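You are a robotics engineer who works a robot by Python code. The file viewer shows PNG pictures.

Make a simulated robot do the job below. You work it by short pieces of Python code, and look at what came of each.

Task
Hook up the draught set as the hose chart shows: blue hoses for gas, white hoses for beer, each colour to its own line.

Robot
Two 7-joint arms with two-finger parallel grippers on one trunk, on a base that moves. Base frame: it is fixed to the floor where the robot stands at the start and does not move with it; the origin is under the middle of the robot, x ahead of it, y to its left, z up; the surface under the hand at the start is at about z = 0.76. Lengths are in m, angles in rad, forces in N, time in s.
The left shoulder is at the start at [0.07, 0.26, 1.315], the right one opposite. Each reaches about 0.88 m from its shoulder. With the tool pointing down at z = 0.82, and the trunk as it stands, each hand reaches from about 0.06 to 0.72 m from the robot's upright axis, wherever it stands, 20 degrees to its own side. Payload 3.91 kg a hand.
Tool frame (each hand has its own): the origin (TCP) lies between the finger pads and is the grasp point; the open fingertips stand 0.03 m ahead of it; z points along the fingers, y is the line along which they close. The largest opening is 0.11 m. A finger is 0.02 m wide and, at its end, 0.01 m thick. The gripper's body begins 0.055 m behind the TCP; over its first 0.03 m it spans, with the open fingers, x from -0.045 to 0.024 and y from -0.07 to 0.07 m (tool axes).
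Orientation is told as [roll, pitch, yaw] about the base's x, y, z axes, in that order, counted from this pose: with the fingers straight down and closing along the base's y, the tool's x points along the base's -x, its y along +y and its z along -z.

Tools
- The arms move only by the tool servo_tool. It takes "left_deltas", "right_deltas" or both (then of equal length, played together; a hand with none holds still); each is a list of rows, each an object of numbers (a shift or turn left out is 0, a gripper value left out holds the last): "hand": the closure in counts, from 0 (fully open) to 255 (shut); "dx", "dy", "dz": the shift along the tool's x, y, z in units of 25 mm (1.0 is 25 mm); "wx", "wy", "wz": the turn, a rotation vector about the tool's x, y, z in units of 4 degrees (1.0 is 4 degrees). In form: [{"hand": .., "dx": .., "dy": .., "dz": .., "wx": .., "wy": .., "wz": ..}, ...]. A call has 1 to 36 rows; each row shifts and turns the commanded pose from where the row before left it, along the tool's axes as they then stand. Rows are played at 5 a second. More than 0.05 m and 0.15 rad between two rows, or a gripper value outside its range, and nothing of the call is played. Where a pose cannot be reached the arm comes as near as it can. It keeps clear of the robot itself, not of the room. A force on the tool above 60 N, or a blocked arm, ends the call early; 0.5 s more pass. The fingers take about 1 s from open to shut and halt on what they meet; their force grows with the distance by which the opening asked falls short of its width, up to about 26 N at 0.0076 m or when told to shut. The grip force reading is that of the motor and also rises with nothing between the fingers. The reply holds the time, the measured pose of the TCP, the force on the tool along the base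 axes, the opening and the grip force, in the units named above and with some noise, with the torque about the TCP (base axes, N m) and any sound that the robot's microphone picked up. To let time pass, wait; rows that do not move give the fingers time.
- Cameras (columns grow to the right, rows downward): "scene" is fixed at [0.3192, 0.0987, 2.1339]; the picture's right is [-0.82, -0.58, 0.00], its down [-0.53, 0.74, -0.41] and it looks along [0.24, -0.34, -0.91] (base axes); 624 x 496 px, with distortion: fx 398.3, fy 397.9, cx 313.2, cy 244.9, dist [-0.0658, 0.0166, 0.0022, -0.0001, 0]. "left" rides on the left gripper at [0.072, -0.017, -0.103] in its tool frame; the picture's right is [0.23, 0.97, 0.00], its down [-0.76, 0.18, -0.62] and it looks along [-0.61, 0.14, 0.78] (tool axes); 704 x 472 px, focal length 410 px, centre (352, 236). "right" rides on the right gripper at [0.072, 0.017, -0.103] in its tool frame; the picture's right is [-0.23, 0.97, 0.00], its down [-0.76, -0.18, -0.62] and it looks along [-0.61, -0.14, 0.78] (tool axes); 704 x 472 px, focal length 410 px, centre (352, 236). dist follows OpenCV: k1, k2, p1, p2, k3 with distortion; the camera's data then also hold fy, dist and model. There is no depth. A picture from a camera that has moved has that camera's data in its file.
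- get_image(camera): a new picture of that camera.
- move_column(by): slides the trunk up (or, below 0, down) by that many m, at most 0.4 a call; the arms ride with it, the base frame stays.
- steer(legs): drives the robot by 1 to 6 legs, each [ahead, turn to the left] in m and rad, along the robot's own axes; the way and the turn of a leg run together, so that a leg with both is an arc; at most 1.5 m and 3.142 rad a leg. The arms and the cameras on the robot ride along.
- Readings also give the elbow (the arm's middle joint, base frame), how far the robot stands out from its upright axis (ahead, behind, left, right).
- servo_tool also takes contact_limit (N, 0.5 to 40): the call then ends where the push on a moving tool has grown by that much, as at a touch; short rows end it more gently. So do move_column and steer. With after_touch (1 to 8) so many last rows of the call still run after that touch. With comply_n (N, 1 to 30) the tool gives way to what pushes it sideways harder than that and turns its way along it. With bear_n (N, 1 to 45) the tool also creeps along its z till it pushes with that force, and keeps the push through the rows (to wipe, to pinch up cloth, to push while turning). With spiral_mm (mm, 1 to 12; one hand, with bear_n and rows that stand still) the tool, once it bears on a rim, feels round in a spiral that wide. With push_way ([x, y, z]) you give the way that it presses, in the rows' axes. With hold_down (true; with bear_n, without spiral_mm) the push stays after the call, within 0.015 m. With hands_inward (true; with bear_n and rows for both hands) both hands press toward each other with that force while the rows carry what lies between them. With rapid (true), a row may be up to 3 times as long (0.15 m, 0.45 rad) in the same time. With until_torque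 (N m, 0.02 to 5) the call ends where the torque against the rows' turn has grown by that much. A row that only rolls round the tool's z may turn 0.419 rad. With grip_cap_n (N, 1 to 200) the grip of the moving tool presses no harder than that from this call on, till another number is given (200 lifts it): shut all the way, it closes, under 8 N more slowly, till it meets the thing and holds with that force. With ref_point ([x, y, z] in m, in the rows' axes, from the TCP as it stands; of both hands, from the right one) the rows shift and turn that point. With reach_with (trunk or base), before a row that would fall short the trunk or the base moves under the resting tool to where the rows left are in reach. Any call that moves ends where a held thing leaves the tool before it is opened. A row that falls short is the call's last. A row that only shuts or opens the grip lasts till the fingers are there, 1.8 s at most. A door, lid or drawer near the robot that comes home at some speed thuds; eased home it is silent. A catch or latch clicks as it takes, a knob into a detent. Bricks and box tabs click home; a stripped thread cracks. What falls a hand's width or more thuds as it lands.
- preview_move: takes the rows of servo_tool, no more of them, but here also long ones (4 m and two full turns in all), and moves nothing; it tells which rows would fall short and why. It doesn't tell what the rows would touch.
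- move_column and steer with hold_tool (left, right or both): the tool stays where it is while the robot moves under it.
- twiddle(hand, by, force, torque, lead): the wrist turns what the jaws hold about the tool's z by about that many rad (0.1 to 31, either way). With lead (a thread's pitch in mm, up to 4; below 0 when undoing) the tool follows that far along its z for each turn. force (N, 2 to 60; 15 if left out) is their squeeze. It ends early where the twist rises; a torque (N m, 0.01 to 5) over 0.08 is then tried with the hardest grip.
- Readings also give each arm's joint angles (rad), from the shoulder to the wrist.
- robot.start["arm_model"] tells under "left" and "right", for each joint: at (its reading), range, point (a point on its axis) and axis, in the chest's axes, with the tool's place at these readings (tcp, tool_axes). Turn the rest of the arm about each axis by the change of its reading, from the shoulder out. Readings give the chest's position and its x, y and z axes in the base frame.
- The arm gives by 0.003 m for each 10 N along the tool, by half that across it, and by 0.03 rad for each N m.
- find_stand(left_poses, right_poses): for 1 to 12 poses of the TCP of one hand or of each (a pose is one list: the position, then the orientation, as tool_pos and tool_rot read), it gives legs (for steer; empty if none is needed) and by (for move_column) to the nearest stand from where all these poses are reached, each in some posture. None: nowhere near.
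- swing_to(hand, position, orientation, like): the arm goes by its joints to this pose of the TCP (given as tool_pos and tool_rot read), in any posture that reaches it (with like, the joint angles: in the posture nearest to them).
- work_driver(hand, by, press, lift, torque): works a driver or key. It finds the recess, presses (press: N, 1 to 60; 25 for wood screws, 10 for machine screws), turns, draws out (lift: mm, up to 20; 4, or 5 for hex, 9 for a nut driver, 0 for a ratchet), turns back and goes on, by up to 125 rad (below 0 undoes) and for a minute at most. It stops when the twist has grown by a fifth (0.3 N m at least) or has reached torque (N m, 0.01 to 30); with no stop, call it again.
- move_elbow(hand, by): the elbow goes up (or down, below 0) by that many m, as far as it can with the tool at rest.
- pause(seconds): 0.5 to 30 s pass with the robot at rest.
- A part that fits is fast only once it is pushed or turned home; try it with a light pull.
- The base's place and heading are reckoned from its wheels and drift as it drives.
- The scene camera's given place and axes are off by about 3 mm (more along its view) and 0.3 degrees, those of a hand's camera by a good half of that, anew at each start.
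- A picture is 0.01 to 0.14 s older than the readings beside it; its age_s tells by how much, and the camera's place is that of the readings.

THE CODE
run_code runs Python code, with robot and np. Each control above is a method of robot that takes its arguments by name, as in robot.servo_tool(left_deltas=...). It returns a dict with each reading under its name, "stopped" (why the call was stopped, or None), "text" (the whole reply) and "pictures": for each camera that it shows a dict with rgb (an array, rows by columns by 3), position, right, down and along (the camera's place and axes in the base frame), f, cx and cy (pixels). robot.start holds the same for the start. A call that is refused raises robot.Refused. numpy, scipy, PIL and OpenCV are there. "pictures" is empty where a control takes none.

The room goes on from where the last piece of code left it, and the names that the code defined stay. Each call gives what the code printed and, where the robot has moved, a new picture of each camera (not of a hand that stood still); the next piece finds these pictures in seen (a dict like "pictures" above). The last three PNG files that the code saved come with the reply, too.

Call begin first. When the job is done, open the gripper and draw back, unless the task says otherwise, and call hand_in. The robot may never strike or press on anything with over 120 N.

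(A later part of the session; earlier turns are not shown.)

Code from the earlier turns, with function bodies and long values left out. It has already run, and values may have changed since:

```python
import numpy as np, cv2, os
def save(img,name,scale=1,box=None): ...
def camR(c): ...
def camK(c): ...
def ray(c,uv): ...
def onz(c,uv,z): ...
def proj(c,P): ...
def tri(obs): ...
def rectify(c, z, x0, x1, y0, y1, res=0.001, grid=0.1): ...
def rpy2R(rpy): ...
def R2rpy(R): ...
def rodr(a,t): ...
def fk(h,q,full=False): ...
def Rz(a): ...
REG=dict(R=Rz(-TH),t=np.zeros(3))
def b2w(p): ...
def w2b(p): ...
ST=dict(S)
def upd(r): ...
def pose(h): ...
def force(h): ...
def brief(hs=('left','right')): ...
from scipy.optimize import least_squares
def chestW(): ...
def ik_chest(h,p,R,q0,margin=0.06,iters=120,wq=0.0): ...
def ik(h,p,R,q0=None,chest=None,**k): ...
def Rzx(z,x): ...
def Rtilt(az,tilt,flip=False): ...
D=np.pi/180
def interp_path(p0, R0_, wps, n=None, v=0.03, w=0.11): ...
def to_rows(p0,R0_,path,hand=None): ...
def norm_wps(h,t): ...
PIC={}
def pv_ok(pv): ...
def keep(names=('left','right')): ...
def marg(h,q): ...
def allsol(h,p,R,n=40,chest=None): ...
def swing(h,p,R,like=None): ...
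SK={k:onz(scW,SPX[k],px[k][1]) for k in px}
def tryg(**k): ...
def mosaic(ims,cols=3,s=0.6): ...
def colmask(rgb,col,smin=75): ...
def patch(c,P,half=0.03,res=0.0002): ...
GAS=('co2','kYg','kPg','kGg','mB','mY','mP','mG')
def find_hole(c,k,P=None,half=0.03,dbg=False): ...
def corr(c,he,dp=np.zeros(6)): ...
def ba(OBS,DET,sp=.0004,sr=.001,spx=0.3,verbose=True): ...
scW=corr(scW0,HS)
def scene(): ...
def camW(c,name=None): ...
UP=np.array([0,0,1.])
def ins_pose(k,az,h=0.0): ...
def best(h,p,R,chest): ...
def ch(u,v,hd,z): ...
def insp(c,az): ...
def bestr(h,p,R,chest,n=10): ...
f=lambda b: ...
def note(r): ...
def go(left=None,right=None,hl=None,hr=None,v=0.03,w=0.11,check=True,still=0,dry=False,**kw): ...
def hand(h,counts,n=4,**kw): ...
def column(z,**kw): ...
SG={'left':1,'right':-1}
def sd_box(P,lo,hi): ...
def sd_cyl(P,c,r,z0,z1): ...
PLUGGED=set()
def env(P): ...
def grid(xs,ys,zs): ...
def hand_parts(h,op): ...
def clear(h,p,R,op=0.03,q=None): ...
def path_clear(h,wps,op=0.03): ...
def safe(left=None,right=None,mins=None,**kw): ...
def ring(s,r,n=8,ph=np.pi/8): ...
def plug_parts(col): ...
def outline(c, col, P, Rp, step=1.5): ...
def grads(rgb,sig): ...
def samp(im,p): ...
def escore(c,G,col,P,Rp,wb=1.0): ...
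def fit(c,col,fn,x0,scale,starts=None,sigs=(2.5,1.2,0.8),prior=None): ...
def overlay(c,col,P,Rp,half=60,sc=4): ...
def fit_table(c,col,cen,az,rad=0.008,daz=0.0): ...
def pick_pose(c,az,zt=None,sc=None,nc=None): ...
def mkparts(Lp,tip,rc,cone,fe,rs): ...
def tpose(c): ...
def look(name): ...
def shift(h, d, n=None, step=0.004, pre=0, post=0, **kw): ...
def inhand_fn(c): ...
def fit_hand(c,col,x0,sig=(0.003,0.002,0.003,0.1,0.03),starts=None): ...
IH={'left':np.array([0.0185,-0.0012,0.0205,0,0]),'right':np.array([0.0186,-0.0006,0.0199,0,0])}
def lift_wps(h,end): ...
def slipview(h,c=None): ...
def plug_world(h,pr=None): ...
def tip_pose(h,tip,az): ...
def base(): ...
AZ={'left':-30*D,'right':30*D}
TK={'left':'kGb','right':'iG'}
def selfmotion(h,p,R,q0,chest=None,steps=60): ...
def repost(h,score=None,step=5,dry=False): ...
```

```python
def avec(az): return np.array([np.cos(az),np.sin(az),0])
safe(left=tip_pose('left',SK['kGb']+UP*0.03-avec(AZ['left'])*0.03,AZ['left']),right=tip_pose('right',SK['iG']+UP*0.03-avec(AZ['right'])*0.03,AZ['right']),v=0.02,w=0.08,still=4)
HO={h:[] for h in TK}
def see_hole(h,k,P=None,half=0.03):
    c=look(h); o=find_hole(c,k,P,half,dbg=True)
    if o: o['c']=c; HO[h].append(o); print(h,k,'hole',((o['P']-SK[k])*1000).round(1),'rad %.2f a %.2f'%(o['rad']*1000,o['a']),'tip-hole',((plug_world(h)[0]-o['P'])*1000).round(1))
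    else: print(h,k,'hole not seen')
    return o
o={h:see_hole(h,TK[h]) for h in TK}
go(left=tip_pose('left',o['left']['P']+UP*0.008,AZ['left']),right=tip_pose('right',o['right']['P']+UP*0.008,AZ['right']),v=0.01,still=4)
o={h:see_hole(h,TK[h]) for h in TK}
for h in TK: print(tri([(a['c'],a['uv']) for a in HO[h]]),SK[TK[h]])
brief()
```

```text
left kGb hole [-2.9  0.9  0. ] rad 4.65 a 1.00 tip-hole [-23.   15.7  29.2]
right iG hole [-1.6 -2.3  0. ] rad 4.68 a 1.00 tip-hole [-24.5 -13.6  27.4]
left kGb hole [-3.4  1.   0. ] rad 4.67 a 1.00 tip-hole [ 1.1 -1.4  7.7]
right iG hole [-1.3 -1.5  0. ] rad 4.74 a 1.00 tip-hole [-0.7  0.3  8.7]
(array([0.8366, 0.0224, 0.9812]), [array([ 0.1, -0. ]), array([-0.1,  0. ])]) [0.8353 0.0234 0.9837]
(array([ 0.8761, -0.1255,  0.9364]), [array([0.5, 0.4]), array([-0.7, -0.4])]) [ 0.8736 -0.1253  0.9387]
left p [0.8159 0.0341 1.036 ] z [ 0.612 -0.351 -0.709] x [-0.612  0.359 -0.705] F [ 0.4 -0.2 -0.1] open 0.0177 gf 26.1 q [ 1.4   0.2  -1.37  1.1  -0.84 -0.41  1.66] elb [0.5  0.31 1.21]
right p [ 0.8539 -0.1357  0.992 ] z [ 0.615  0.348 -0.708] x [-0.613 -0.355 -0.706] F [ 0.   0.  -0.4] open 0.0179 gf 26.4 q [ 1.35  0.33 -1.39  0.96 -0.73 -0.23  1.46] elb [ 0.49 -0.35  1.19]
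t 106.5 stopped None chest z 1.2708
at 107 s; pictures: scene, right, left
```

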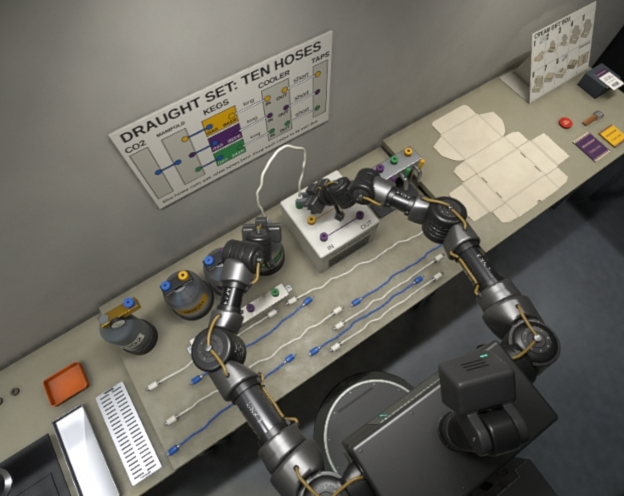

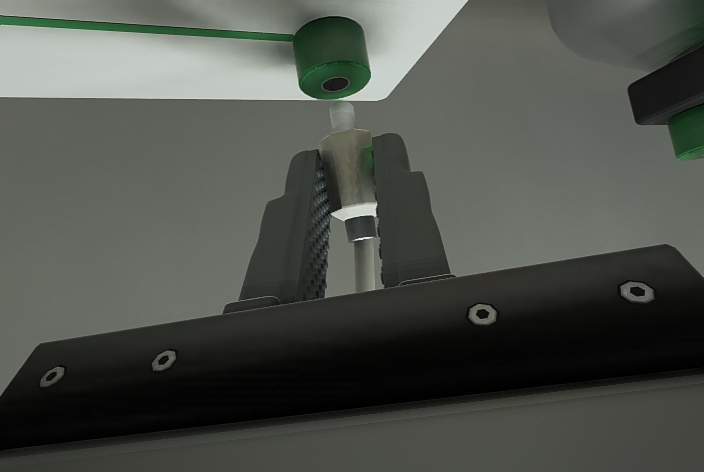

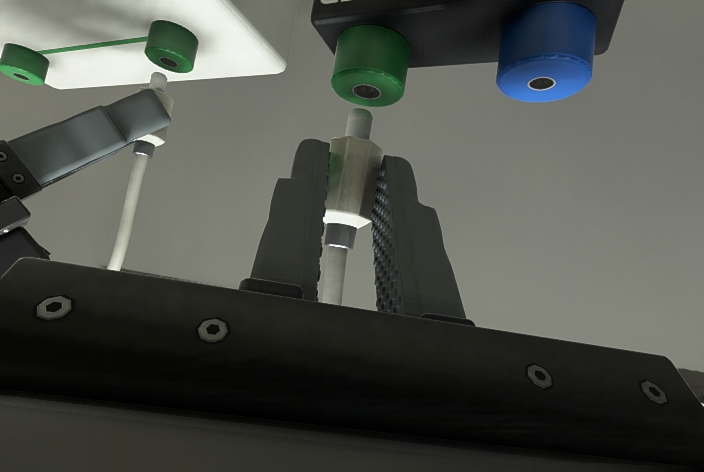

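```python
cl=look('left'); cr=look('right')
fn=inhand_fn(cr); P,Rp=fn(IH['right'])
im=overlay(cl,'W',P,Rp,half=80,sc=5)
oo=find_hole(cl,'iG'); print(oo['P'],o['right']['P'], tri([(cl,oo['uv']),(o['right']['c'],o['right']['uv'])]))
save(im[::-1,::-1].copy(),'a.png')
def align(h,k,az,hgt,P=None):
    o=see_hole(h,k,P,0.02)
    go(**{h:tip_pose(h,o['P']+UP*hgt,az)},v=0.004,still=3,check=False)
    return o
h='right'
oh=align(h,'iG',AZ[h],0.004); oh=see_hole(h,'iG',oh['P'],0.02)
d=oh['P']-plug_world(h)[0]; d[2]=0
if np.linalg.norm(d)>0.0004: shift(h,d,n=1,post=2)
look(h); print('tip-hole',(plug_world(h)[0]-oh['P'])*1000)
r=shift(h,-UP*0.014,step=0.001,contact_limit=4.0); look(h); print('tip-hole',(plug_world(h)[0]-oh['P'])*1000,force(h),ST[h+'_moment'])
```

```text
[ 0.8708 -0.1235  0.9387] [ 0.8723 -0.1268  0.9387] (array([ 0.8734, -0.1262,  0.9375]), [array([0.1, 0.9]), array([ 0.1, -1.3])])
right iG hole [-1.3 -1.5  0. ] rad 4.74 a 1.00 tip-hole [-0.7  0.3  8.7]
right iG hole [ 0.7 -0.3  0. ] rad 4.76 a 0.90 tip-hole [-1.1 -0.5  5.2]
tip-hole [-0.9473 -0.5163  5.3582]
  >> stopped in row 13 (right hand): the force on the tool changed by as much as was asked; the commanded pose now lies on the row's line, as far along as the tool got
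tip-hole [ 1.2093  1.0373 -5.7702] [ 3.0677  0.6702 -1.4   ] [0.0, -0.1, -0.01]
at 112 s; pictures: scene, right, a.png
```

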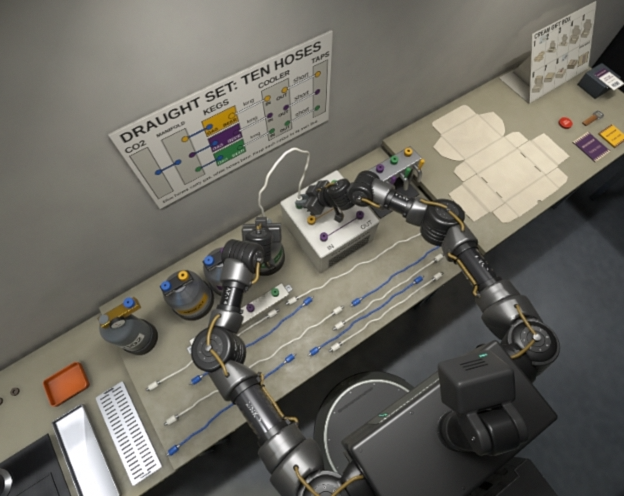

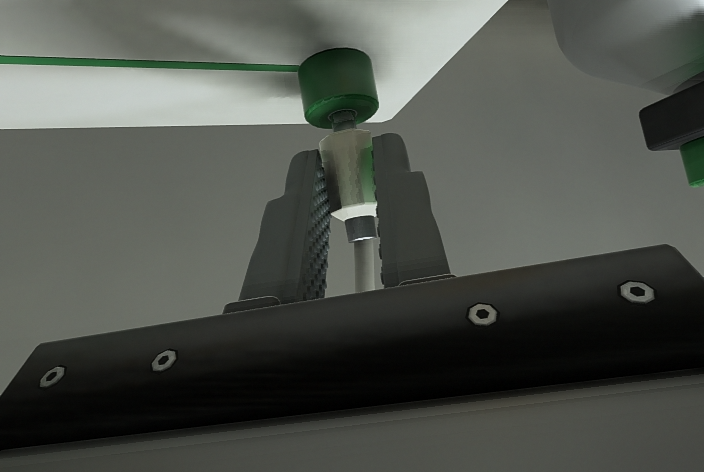

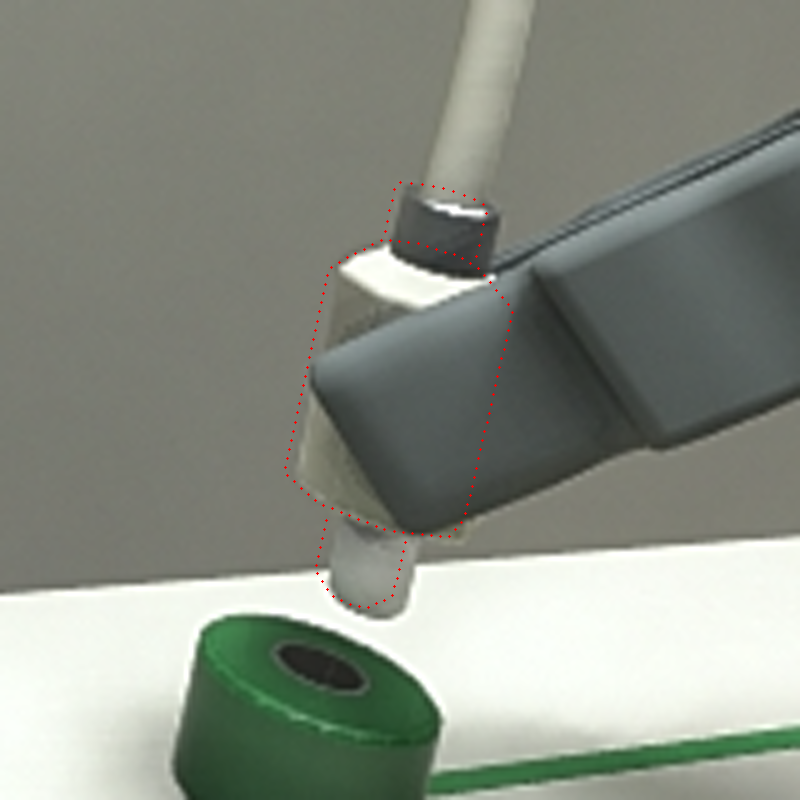

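```python
def rep(h,P):
    upd(robot.pause(seconds=0.5)); look(h); F=REG['R']@np.array(ST[h+'_mean force'])
    d=plug_world(h)[0]-P; print('tip-hole',(d*1000).round(1),'F',F.round(1),'M',(REG['R']@np.array(ST[h+'_moment'])).round(2)); return d,F
d,F=rep(h,oh['P'])
shift(h,np.r_[F[:2]*0.0002,0],n=1,post=1); rep(h,oh['P'])
for i in range(3):
    r=shift(h,-UP*0.004,step=0.001,contact_limit=12.0,post=1); d,F=rep(h,oh['P'])
    if r['stopped']: break
```

```text
tip-hole [ 1.2  1.1 -5.8] F [ 2.7  0.7 -0.8] M [ 0.03 -0.12 -0.02]
tip-hole [ 0.3  0.4 -4.7] F [ 0.9  1.1 -1. ] M [0.05 0.01 0.02]
tip-hole [ 1.2  0.2 -5.5] F [0.7 1.8 4.5] M [ 0.13 -0.09  0.03]
tip-hole [ 1.  -0.2 -8.8] F [0.5 1.3 6.4] M [ 0.12 -0.1   0.02]
tip-hole [ 0.2  0.5 -8.9] F [ 2.  -0.1  9.9] M [ 0.1  -0.26  0.  ]
at 119 s; pictures: scene, right
```

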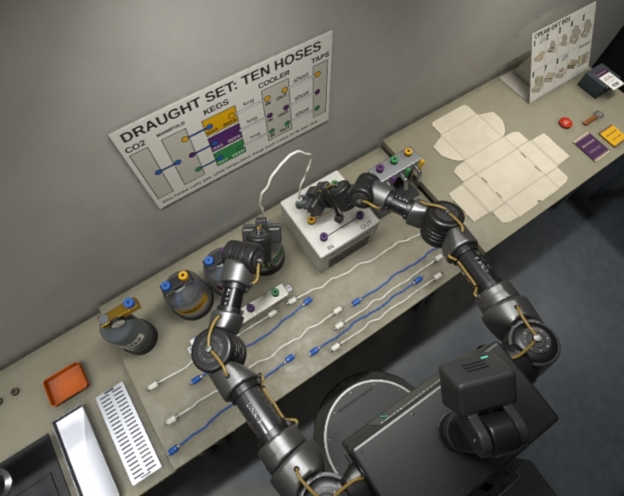

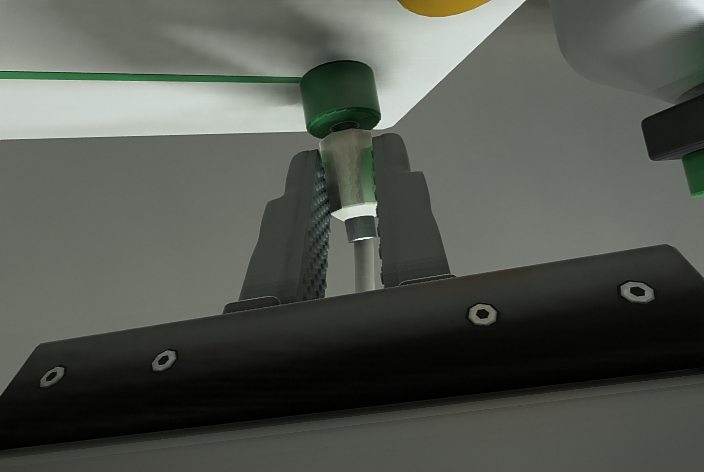

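```python
for i in range(4):
    r=shift(h,-UP*0.002,step=0.001,post=1); d,F=rep(h,oh['P'])
    if F[2]>20 or 'click' in r['text']: break
print(r['text'])
cl=look('left'); m=proj(cl,SK['iG']+UP*0.015).astype(int)
a=cv2.resize(cl['rgb'][max(0,m[1]-60):m[1]+60,m[0]-60:m[0]+60][::-1,::-1],(600,600),interpolation=cv2.INTER_CUBIC)
cr=look('right'); b=cv2.resize(cr['rgb'][50:250,245:445][::-1,::-1],(600,600),interpolation=cv2.INTER_CUBIC)
save(np.hstack([a,b]),'a.png')
```

```text
tip-hole [  1.2   1.1 -10.6] F [ 0.5  0.7 12.2] M [ 0.17 -0.22  0.05]
  >> heard: snap
tip-hole [  0.7   0.3 -14.5] F [1.1 1.4 9.6] M [ 0.14 -0.19 -0.02]
tip-hole [  1.   -1.1 -14.6] F [ 2.3  0.6 12.4] M [ 0.12 -0.23  0.03]
tip-hole [  1.1  -1.1 -14.5] F [ 0.6  0.9 15.4] M [ 0.14 -0.18  0.  ]
t: 123.2
left_tool_pos: [0.771, -0.2669, 1.0383]
left_tool_rot: [0.007, -0.782, -0.907]
left_force: [0.7, 0.4, -0.6]
left_moment: [-0.01, 0.01, 0.0]
left_opening: 0.0177
left_gripper_force: 26.5
left_joint angles: [1.403, 0.202, -1.367, 1.098, -0.843, -0.412, 1.662]
left_elbow: [0.581, 0.1052, 1.2116]
right_tool_pos: [0.7469, -0.4404, 0.9693]
right_tool_rot: [0.001, -0.804, 0.151]
right_force: [1.0, 1.8, 15.7]
right_moment: [0.06, -0.22, 0.02]
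right_opening: 0.0179
right_gripper_force: 26.2
right_joint angles: [1.304, 0.312, -1.389, 0.892, -0.661, -0.192, 1.4]
right_elbow: [0.3307, -0.5019, 1.1797]
right joints allow a turn about the tool's z of: [3.84, -5.236]
trunk travel left (down, up): [-0.781, 0.159]
robot x, y, heading: [0.0518, -0.022, -0.368]
stands out: [0.831, 0.284, 0.385, 0.423]
chest position: [0.055, -0.021, 1.2709]
chest axes: [[0.9322, -0.3621, 0.0017], [0.3621, 0.9322, -0.0004], [-0.0014, 0.001, 1.0]]
at 124 s; pictures: scene, right, a.png
```

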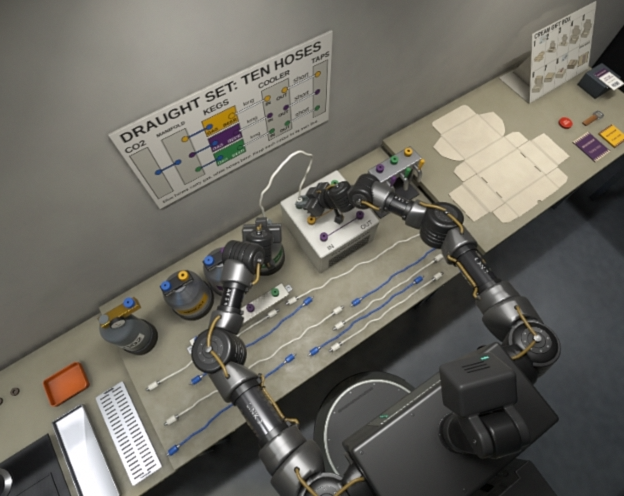

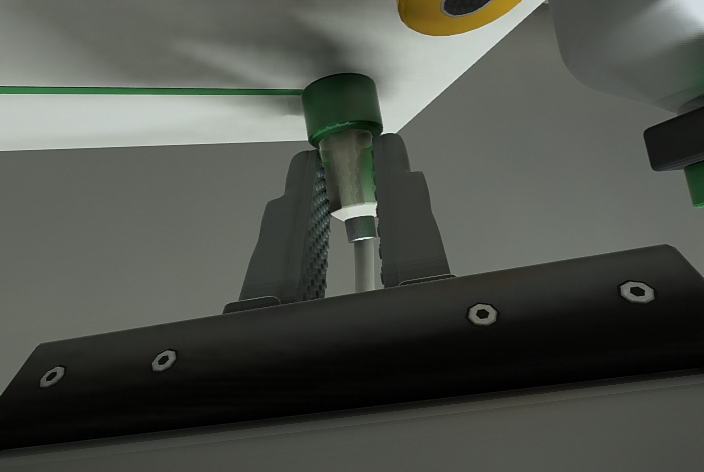

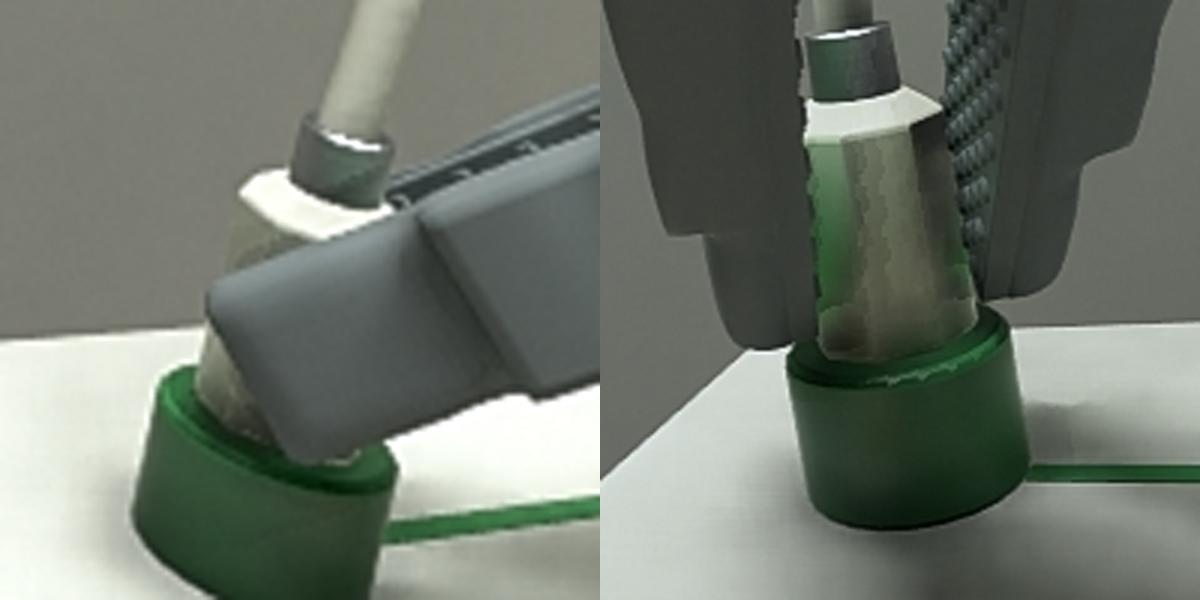

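```python
for i in range(8):
    r=shift(h,UP*(0.004 if F[2]>5 else 0.002),step=0.002,post=1); d,F=rep(h,oh['P'])
    if F[2]<-3.5 or d[2]>-0.012: break
```

```text
tip-hole [  1.3   0.6 -14.7] F [2.4 1.2 9. ] M [ 0.11 -0.22  0.02]
tip-hole [  0.7   0.1 -14.6] F [-0.4  1.1  4.2] M [ 0.09 -0.12  0.04]
tip-hole [  1.4  -0.7 -14.3] F [1.3 1.8 0.5] M [ 0.11 -0.05  0.01]
tip-hole [  0.6   1.3 -14.8] F [-0.5  1.2 -3.2] M [ 0.04  0.1  -0.02]
tip-hole [  0.3  -0.2 -14. ] F [-1.5  2.1 -9. ] M [0.04 0.24 0.03]
at 129 s; pictures: scene
```

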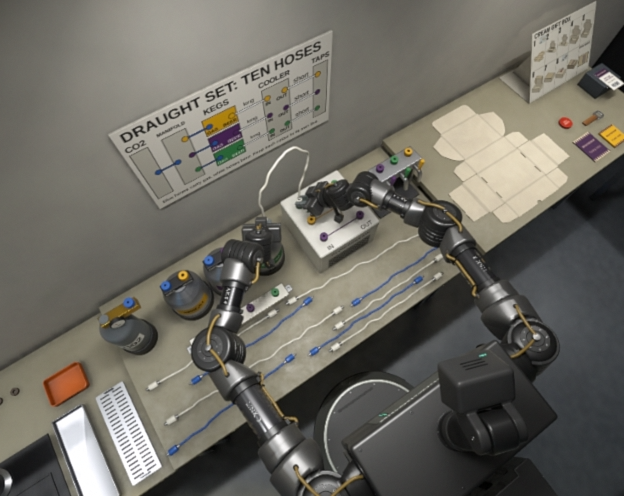

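```python
def release(h,k,back=0.05,up=0.035,counts=182):
    hand(h,counts,3); PLUGGED.add(k)
    p,R=pose(h); a=R[:,2].copy(); a[2]=0; a/=np.linalg.norm(a)
    go(**{h:[(p-a*0.015+UP*0.008,R),(p-a*back+UP*up,R)]},v=0.012,contact_limit=8.0)
shift(h,-UP*0.0035,n=2,post=1); rep(h,oh['P'])
release('right','iG')
DZ=-0.0008
def insert(h,k,az,P=None):
    P=(SK[k] if P is None else P).copy(); P[2]=SK[k][2]+DZ
    o=see_hole(h,k,P,0.02)
    if o is None: raise RuntimeError('no hole')
    for i in range(3):
        go(**{h:tip_pose(h,o['P']+UP*0.007,az)},v=0.005,still=3,check=False)
        o2=see_hole(h,k,o['P'],0.016)
        if o2 is not None: o=o2
        d=o['P']-plug_world(h)[0]
        if np.linalg.norm(d[:2])<0.0013: break
    P=o['P']; tipz=-d[2]; d[2]=0
    shift(h,d*0.7-UP*(tipz-0.004),n=2,post=1)
    r=shift(h,-UP*0.013,step=0.0015,contact_limit=4.0); d,F=rep(h,P)
    if d[2]>-0.003:
        print('ON THE RIM'); return False,P
    return seat(h,k,P,F),P
def seat(h,k,P,F):
    snap=False
    for i in range(14):
        lat=np.clip(F[:2]*0.00012,-0.0006,0.0006)
        r=shift(h,np.r_[lat,-0.003 if F[2]<9 else -0.002],n=2,post=2); snap|='snap' in r['text']
        d,F=rep(h,P); snap|='snap' in ST['text']
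        if snap or F[2]>24: break
    if not snap: print('NO SNAP'); return False
    d0=d
    for i in range(10):
        shift(h,UP*(0.004 if F[2]>5 else 0.002),n=2,post=1); d,F=rep(h,P)
        if F[2]<-3.5 or d[2]-d0[2]>0.003: break
    ok=F[2]<-3.5 and d[2]-d0[2]<0.003
    print('HOLDS' if ok else 'PULLED OUT?',k)
    if ok: shift(h,UP*F[2]*0.0004,n=1,post=1)
    return ok
ok,P=insert('left','kGb',AZ['left'])
if ok: release('left','kGb')
brief()
```

```text
tip-hole [  0.5  -0.6 -14.3] F [ 0.8  0.6 -3.2] M [0.05 0.04 0.01]
left kGb hole [-0.9 -0.7 -0.8] rad 4.72 a 1.00 tip-hole [-1.1 -0.6  8.8]
left kGb hole [-0.5  0.1 -0.8] rad 4.77 a 1.00 tip-hole [0.  0.2 6.3]
  >> stopped in row 9 (left hand): the force on the tool changed by as much as was asked; the commanded pose now lies on the row's line, as far along as the tool got
tip-hole [-0.2 -1.3 -3.8] F [-0.1 -0.2 -1.1] M [ 0.01  0.08 -0.02]
tip-hole [ 0.2 -0.7 -4.7] F [1.4 0.8 4.3] M [-0.07 -0.13  0.  ]
tip-hole [ 0.2 -0.7 -6.9] F [-0.4  0.7  4.3] M [-0.02 -0.08 -0.01]
tip-hole [-1.1 -1.6 -8.2] F [1.5 0.7 6.5] M [-0.11 -0.14  0.01]
tip-hole [ 0.1 -1.9 -7.9] F [1.5 0.8 9.6] M [-0.08 -0.27  0.02]
tip-hole [ 0.2 -1.9 -8.4] F [-0.   1.4 11.4] M [-0.03 -0.22  0.  ]
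  >> heard: snap
tip-hole [  0.7  -0.2 -12.3] F [-1.2  0.4  9.5] M [-0.1  -0.13 -0.01]
tip-hole [ -1.1  -0.2 -12.9] F [-0.7  0.5  5.7] M [-0.02 -0.03  0.03]
tip-hole [  1.2  -1.6 -13.6] F [ 0.9 -1.  -2.3] M [-0.03 -0.01 -0.03]
tip-hole [  0.3  -1.4 -11.7] F [-0.5 -3.  -5.5] M [-0.07  0.07 -0.08]
HOLDS kGb
left p [0.775  0.0602 1.0501] z [ 0.61  -0.357 -0.707] x [-0.611  0.356 -0.707] F [ 0.1 -0.4 -0.2] open 0.0321 gf 0.1 q [ 1.38  0.33 -1.3   1.38 -0.95 -0.51  1.78] elb [0.49 0.35 1.21]
right p [ 0.8144 -0.1598  1.0053] z [ 0.61   0.361 -0.705] x [-0.61  -0.354 -0.709] F [-0.6 -0.4  0.8] open 0.0321 gf 0.1 q [ 1.31  0.48 -1.32  1.24 -0.8  -0.32  1.53] elb [ 0.47 -0.41  1.19]
t 156.5 stopped None chest z 1.2708
at 157 s; pictures: scene, right, left
```

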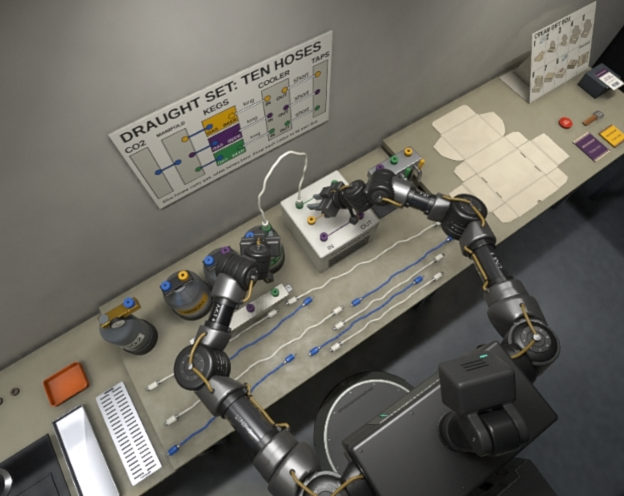

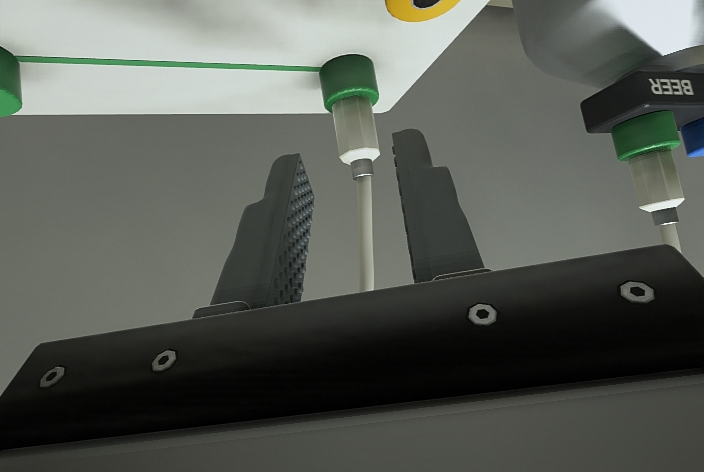

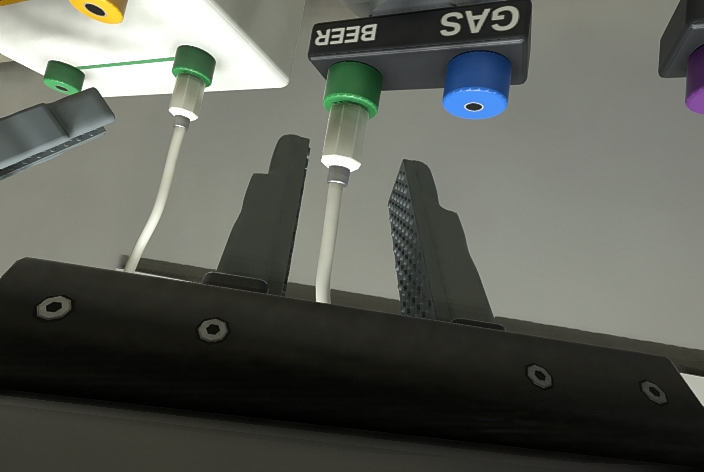

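```python
safe(left=([0.66,0.20,1.07],Rtilt(-30*D,45*D)),right=([0.66,-0.26,1.05],Rtilt(30*D,45*D)))
note(upd(robot.steer(legs=[[-0.06,0]]))); column(1.33)
for h in ('left','right'):
    s=SG[h]
    wps=[([0.55,0.45*s,1.08],Rtilt(10*D*s,45*D)),([0.2,0.68*s,1.05],Rtilt(80*D*s,50*D)),([-0.1,0.70*s,1.05],Rtilt(135*D*s,50*D))]
    print(h,path_clear(h,wps)); go(**{h:wps},dry=True)
print(onz(scW,[[623,495],[623,250],[400,495],[200,495]],0.0),onz(scW,[[623,495],[623,250],[400,495],[200,495]],1.2))
save(rectify(scene(),0.77,0.35,1.0,-0.7,0.7,0.001),'b.png')
```

```text
left {'finger': (0.211, 'co2'), 'body': (0.256, 'co2'), 'cam': (0.303, 'table'), 'wrist': (0.286, 'co2'), 'forearm': (0.349, 'co2')}
left hand would fall short: row 15, 16, 17, 18, 20, 24, 25, 26, 27, 29, 31 (row 15: joint 5, 7 at its end (1 is at the shoulder); short by 0.009 m and 0.035 rad; another posture of the arm reaches the last pose; with reach_with the robot looks for a place from which the rows are in reach)
right {'finger': (0.159, 'cooler'), 'body': (0.219, 'handles'), 'cam': (0.255, 'cooler'), 'wrist': (0.245, 'cooler'), 'forearm': (0.309, 'cooler')}
right hand would fall short: row 13, 14, 15, 16, 18, 21, 23, 24, 25, 26, 28, 30 (row 13: joint 5, 7 at its end (1 is at the shoulder); short by 0.009 m and 0.035 rad; another posture of the arm reaches the last pose; with reach_with the robot looks for a place from which the rows are in reach)
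[[-0.8238 -0.8529  0.    ]
 [ 0.0339 -1.8778  0.    ]
 [-0.2263  0.0375  0.    ]
 [ 0.2754  0.8258  0.    ]] [[-0.2151 -0.256   1.2   ]
 [ 0.1603 -0.7046  1.2   ]
 [ 0.0464  0.1337  1.2   ]
 [ 0.266   0.4788  1.2   ]]
at 162 s; pictures: scene, right, left, b.png
```

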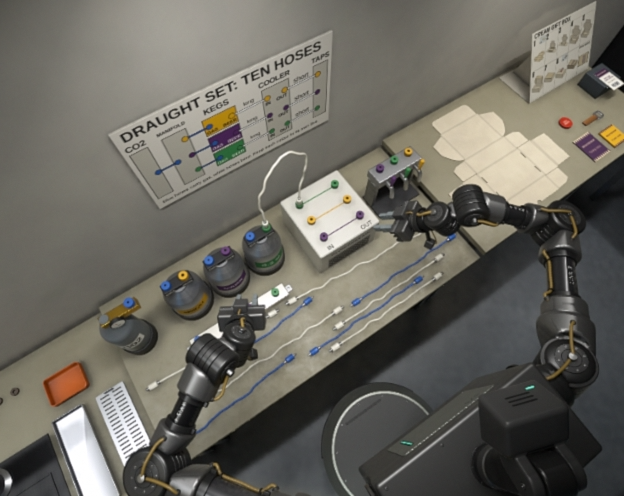

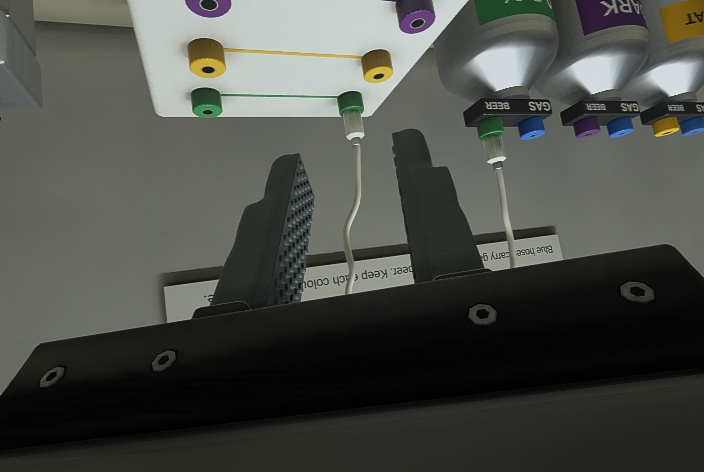

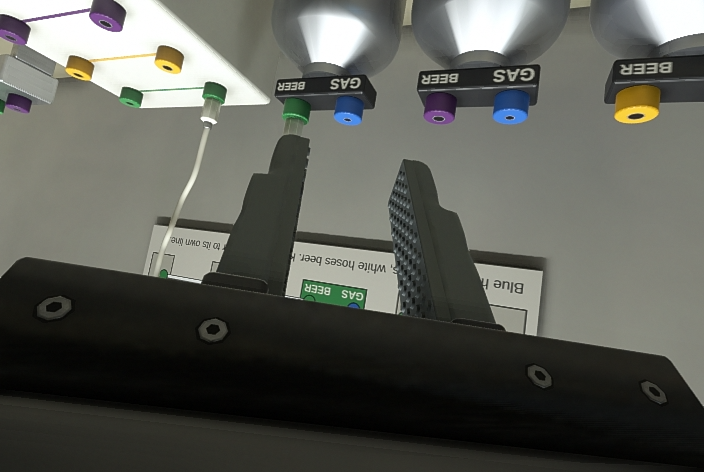

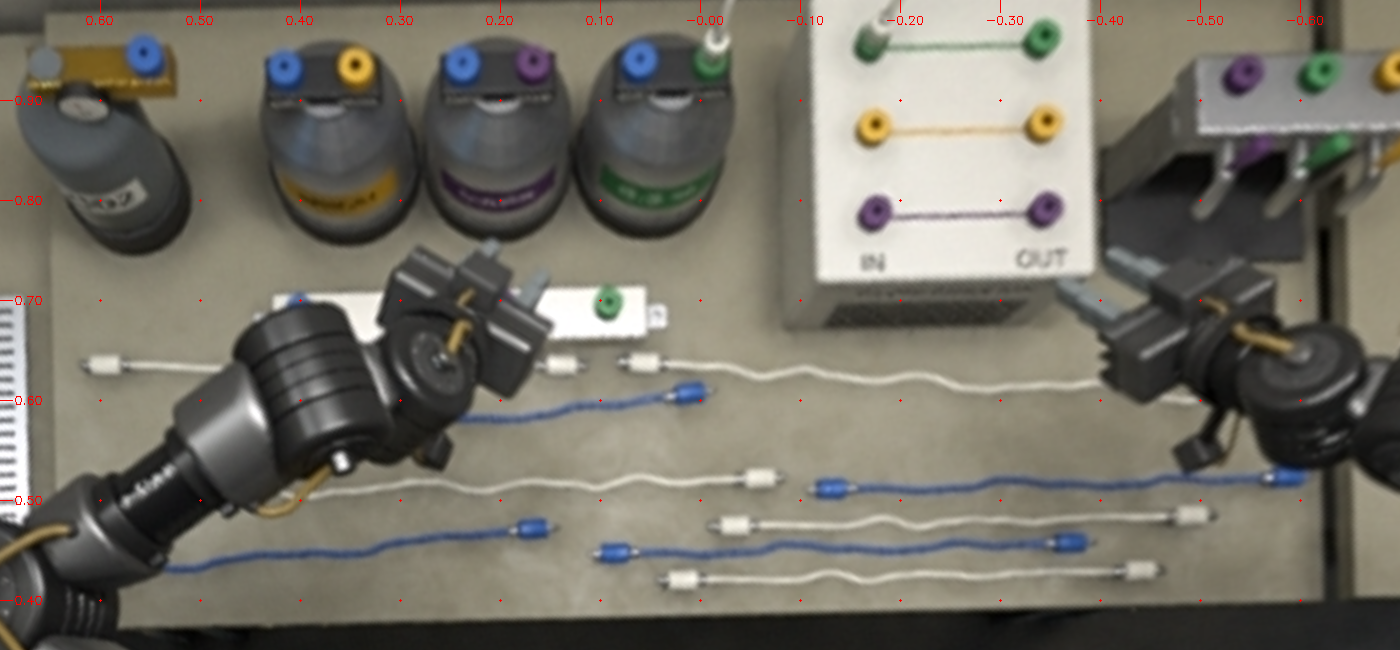

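```python
LB={}
for h in ('left','right'):
    s=SG[h]
    wps=[([0.6,0.42*s,0.98],Rtilt(0,45*D)),([0.35,0.75*s,0.97],Rtilt(60*D*s,50*D)),([-0.05,0.85*s,0.97],Rtilt(125*D*s,55*D))]
    print(h,path_clear(h,wps)); ok=go(**{h:wps},dry=True)
    if ok: LB[h]=wps
if len(LB)==2:
    safe(**LB); brief()
    save(np.vstack([look(h)['rgb'][:330][::-1,::-1] for h in ('left','right')]),'a.png')
```

```text
left {'finger': (0.147, 'mB'), 'body': (0.194, 'co2'), 'cam': (0.203, 'table'), 'wrist': (0.226, 'co2'), 'forearm': (0.277, 'co2')}
every row is in reach
right {'finger': (0.089, 'cooler'), 'body': (0.152, 'cooler'), 'cam': (0.2, 'cooler'), 'wrist': (0.175, 'cooler'), 'forearm': (0.24, 'cooler')}
every row is in reach
left p [-0.0502  0.8493  0.9716] z [-0.47   0.671 -0.574] x [ 0.327 -0.471 -0.819] F [ 0.4 -0.  -0.6] open 0.0321 gf 0.1 q [ 2.01  2.34 -2.12  1.53 -0.94 -1.22  2.67] elb [-0.15  0.55  1.21]
right p [-0.0511 -0.8499  0.9732] z [-0.472 -0.673 -0.57 ] x [ 0.327  0.467 -0.821] F [-0.3 -0.4  0. ] open 0.0321 gf 0.1 q [ 1.98  2.35 -2.12  1.53 -0.94 -1.21  2.7 ] elb [-0.15 -0.55  1.21]
t 171.2 stopped None chest z 1.3291
at 171 s; pictures: scene, right, left, a.png
```

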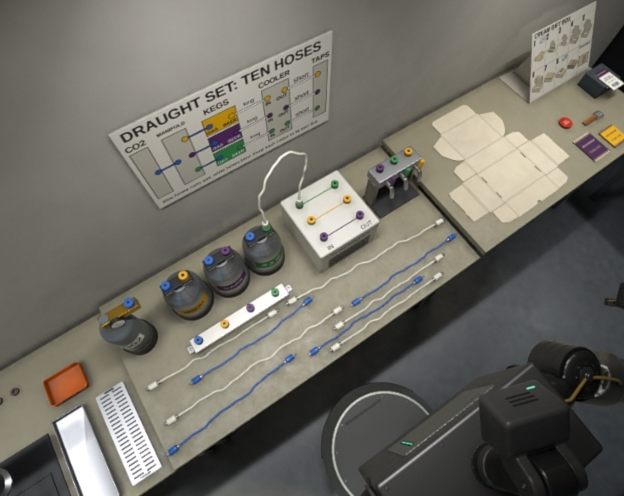

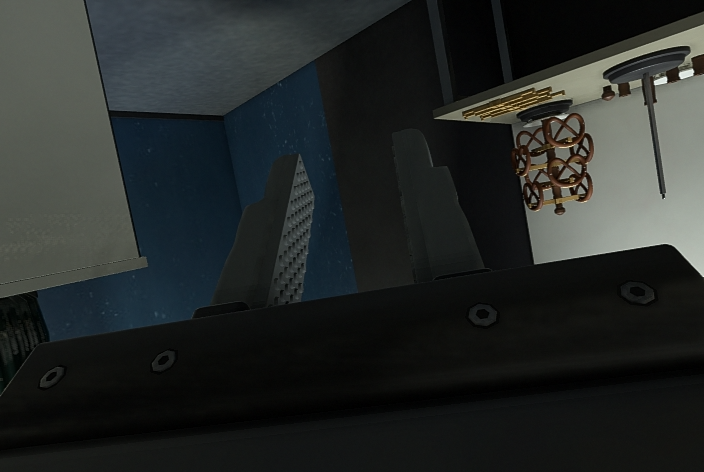

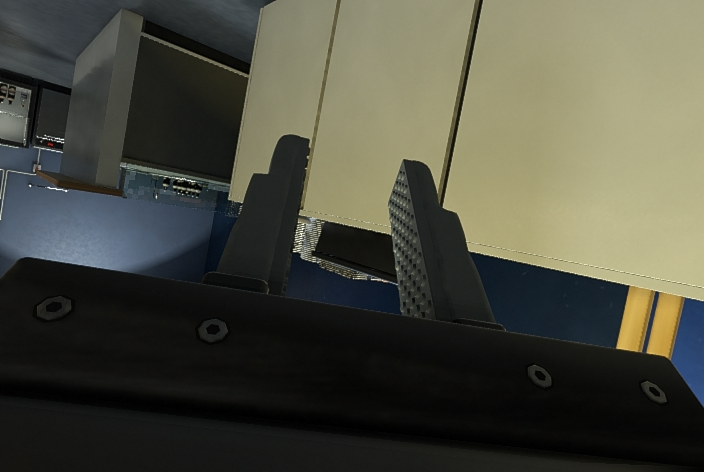

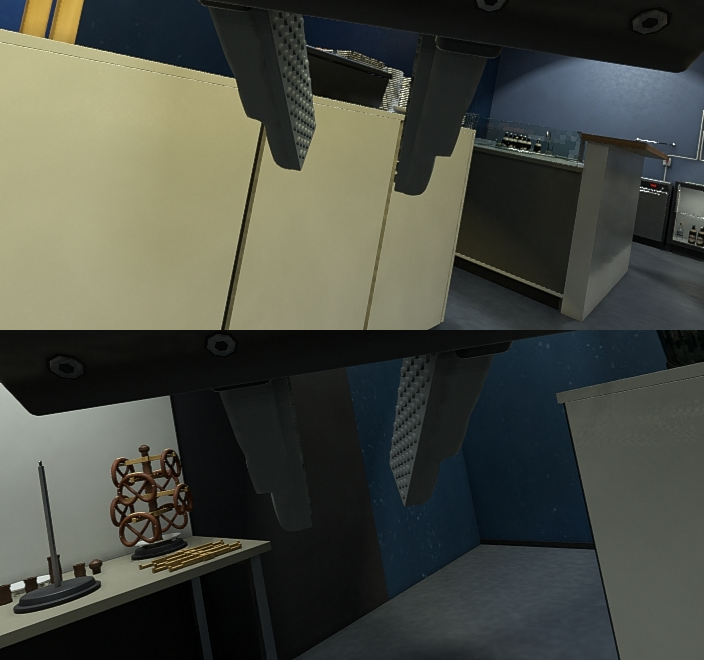

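```python
cl=PIC['left']; cr=PIC['right']
print('foot',onz(cl,[[262,8],[275,1]],0.0))
def onu(c,uv,u):
    r=ray(c,uv);p=c['position'];return p+r*((u-p[0])/r[:,0])[:,None]
for u in (-0.8,-0.95,-1.1):
    print(u,onu(cl,[[230,201],[470,243],[700,287],[262,8]],u).round(2).tolist(),onu(cr,[[143,260],[2,285],[88,2]],u).round(2).tolist())
o1=(cl,cr)
go(left=([0.05,0.83,1.0],Rtilt(140*D,35*D)),right=([0.05,-0.83,1.0],Rtilt(-140*D,35*D)),still=2)
cl=look('left'); cr=look('right')
```

```text
foot [[-0.9576  2.8079  0.    ]
 [-0.9538  2.674   0.    ]]
-0.8 [[-0.8, 2.47, 1.01], [-0.8, 1.26, 0.98], [-0.8, 0.85, 0.98], [-0.8, 2.48, 0.15]] [[-0.8, -1.06, 0.99], [-0.8, -0.85, 0.98], [-0.8, -1.06, 0.5]]
-0.95 [[-0.95, 2.78, 1.01], [-0.95, 1.35, 0.98], [-0.95, 0.87, 0.98], [-0.95, 2.79, 0.01]] [[-0.95, -1.11, 0.99], [-0.95, -0.86, 0.98], [-0.95, -1.11, 0.41]]
-1.1 [[-1.1, 3.09, 1.02], [-1.1, 1.44, 0.99], [-1.1, 0.88, 0.98], [-1.1, 3.1, -0.14]] [[-1.1, -1.17, 0.99], [-1.1, -0.88, 0.99], [-1.1, -1.17, 0.33]]
at 173 s; pictures: scene, right, left
```

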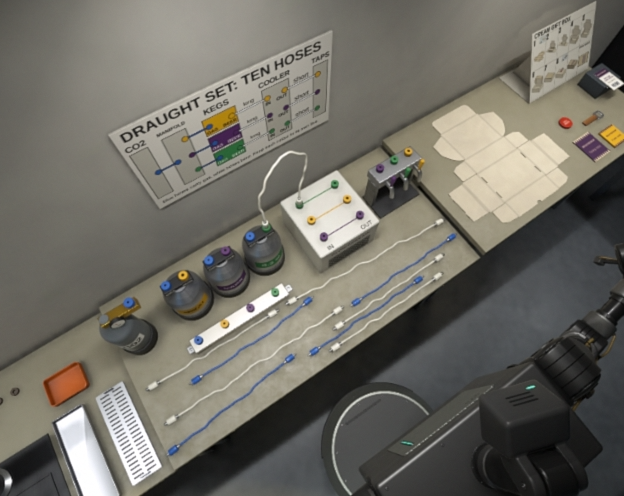

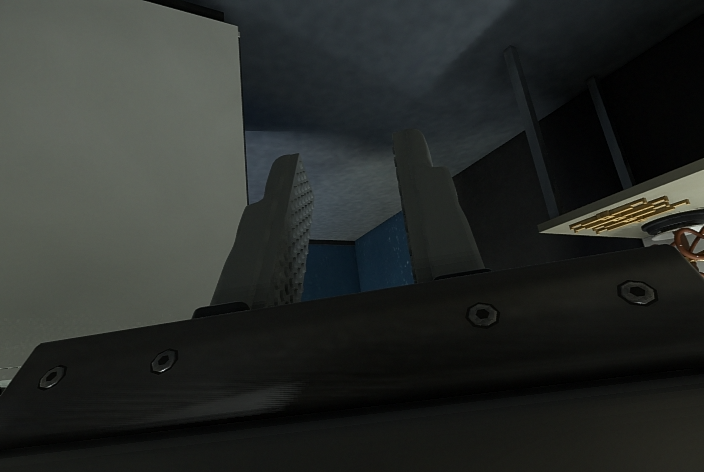

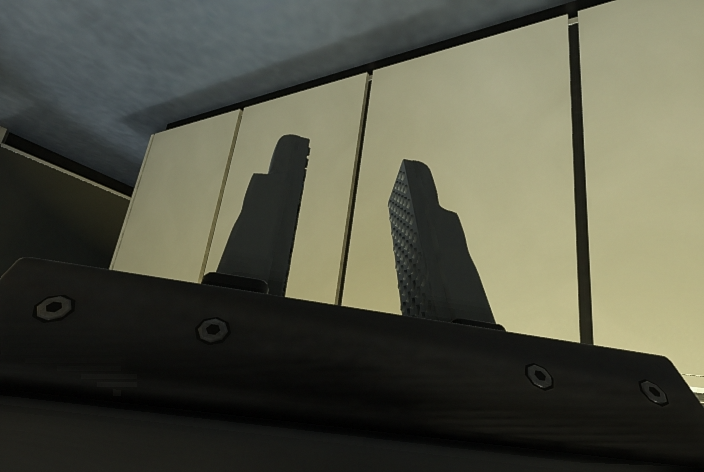

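```python
def bl(p,az=None):
    u,v,a=base(); P=np.array([u,v,0])+Rz(a)@np.array(p,float); return P
def travel_pose(h,du=0.54,dv=0.22,z=1.03,az=45):
    a=base()[2]; return bl([du,dv*SG[h],z]),Rtilt(a-SG[h]*az*D,45*D)
def wrap(a): return (a+np.pi)%(2*np.pi)-np.pi
def drive(u1,v1,a1=0.0,uturn=0.0):
    u,v,a=base(); legs=[]
    if abs(v1-v)>0.012:
        if u>uturn+0.015:
            d=(uturn-u)/np.cos(a); legs.append([d,0]); u+=d*np.cos(a); v+=d*np.sin(a)
        um=min(u1,uturn); vm=v1-(u1-um)*np.tan(a1)
        hd=np.arctan2(vm-v,um-u); dist=np.hypot(vm-v,um-u)
        legs+=[[0,wrap(hd-a)],[dist,0],[0,wrap(a1-hd)]]; u=um
    elif abs(wrap(a1-a))>0.01: legs.append([0,wrap(a1-a)])
    if abs(u1-u)>0.008: legs.append([(u1-u)/np.cos(a1),0])
    if legs:
        r=note(upd(robot.steer(legs=[[float(x) for x in l] for l in legs])))
        if r['stopped']: print('STOPPED',r['stopped'])
    print('base',np.round(base(),3))
def register(cams,half=0.04,keys=None,extra=()):
    A=[];B=[];Wt=[]
    for c in cams:
        for k in (keys or SK):
            if k in PLUGGED: continue
            d=SK[k]-c['position']; el=-d[2]/np.linalg.norm(d)
            if el<0.3 or np.linalg.norm(d)>0.5: continue
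            o=find_hole(c,k,half=half)
            if o and o['a']>0.9 and abs(o['rad']-(0.0032 if k in GAS else 0.0046))<0.0006: A.append(o['P'][:2]);B.append(SK[k][:2]);Wt.append(k)
    for a,b in extra: A.append(np.array(a)[:2]);B.append(np.array(b)[:2]);Wt.append('x')
    if not A: print('no references'); return
    A=np.array(A);B=np.array(B); c0=np.array(base()[:2])
    def tf(x,P): return (P-c0)@Rz(x[2])[:2,:2].T+c0+x[:2]
    s=least_squares(lambda x:np.r_[((tf(x,A)-B)/0.002).ravel(),x/[0.01,0.01,0.02]],np.zeros(3),loss='soft_l1')
    x=s.x; print('register',Wt,'shift mm',(x[:2]*1000).round(1),'turn deg %.2f'%(x[2]/D),'resid',((tf(x,A)-B)*1000).round(1).tolist())
    c3=np.r_[c0,0]; REG['t']=Rz(x[2])@(REG['t']-c3)+c3+np.r_[x[:2],0]; REG['R']=Rz(x[2])@REG['R']
    print('base',np.round(base(),3))
safe(left=[([0.35,0.75,0.97],Rtilt(60*D,50*D)),([0.58,0.42,0.98],Rtilt(0,45*D)),travel_pose('left')],right=[([0.35,-0.75,0.97],Rtilt(-60*D,50*D)),([0.58,-0.42,0.98],Rtilt(0,45*D)),travel_pose('right')])
brief()
drive(0.04,0.236)
safe(left=([0.58,0.42,1.0],Rtilt(-20*D,20*D)),right=([0.58,0.06,1.0],Rtilt(20*D,20*D)),still=2)
register([look('left'),look('right')]); brief()
```

```text
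PREVIEW: left hand would fall short: row 9, 10, 11, 12, 13, 14, 15, 16, 17, 18, 19, 20, 21, 22, 23, 24, 26, 27, 28, 29, 30, 31, 32, 33, 34, 35, 36 (row 9: joint 1, 2, 3 at its end (1 is at the shoulder); short by 0.008 m and 0.035 rad; another posture of the arm reaches the last pose; with reach_with the robot looks for a place from which the rows are in reach)
right hand would fall short: row 9, 10, 11, 12, 13, 14, 16, 17, 18, 19, 20, 21, 22, 23, 24, 25, 26, 27, 28, 29, 30, 32, 33, 34, 35, 36 (row 9: joint 1, 2 at its end (1 is at the shoulder); short by 0.01 m and 0.052 rad; another posture of the arm reaches the last pose; with reach_with the robot looks for a place from which the rows are in reach)
Traceback (most recent call last):
  File "code44", line 38, in <module>
    safe(left=[([0.35,0.75,0.97],Rtilt(60*D,50*D)),([0.58,0.42,0.98],Rtilt(0,45*D)),travel_pose('left')],right=[([0.35,-0.75,0.97],Rtilt(-60*D,50*D)),([0.58,-0.42,0.98],Rtilt(0,45*D)),travel_pose('right')])
    ~~~~^^^^^^^^^^^^^^^^^^^^^^^^^^^^^^^^^^^^^^^^^^^^^^^^^^^^^^^^^^^^^^^^^^^^^^^^^^^^^^^^^^^^^^^^^^^^^^^^^^^^^^^^^^^^^^^^^^^^^^^^^^^^^^^^^^^^^^^^^^^^^^^^^^^^^^^^^^^^^^^^^^^^^^^^^^^^^^^^^^^^^^^^^^^^^^^^^^^^^^
  File "code22", line 54, in safe
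    return go(left=left,right=right,**kw)
  File "code20", line 17, in go
    print('PREVIEW:',pv['text']); raise RuntimeError('would fall short')
                                  ^^^^^^^^^^^^^^^^^^^^^^^^^^^^^^^^^^^^^^
RuntimeError: would fall short
at 173 s; pictures: scene
```

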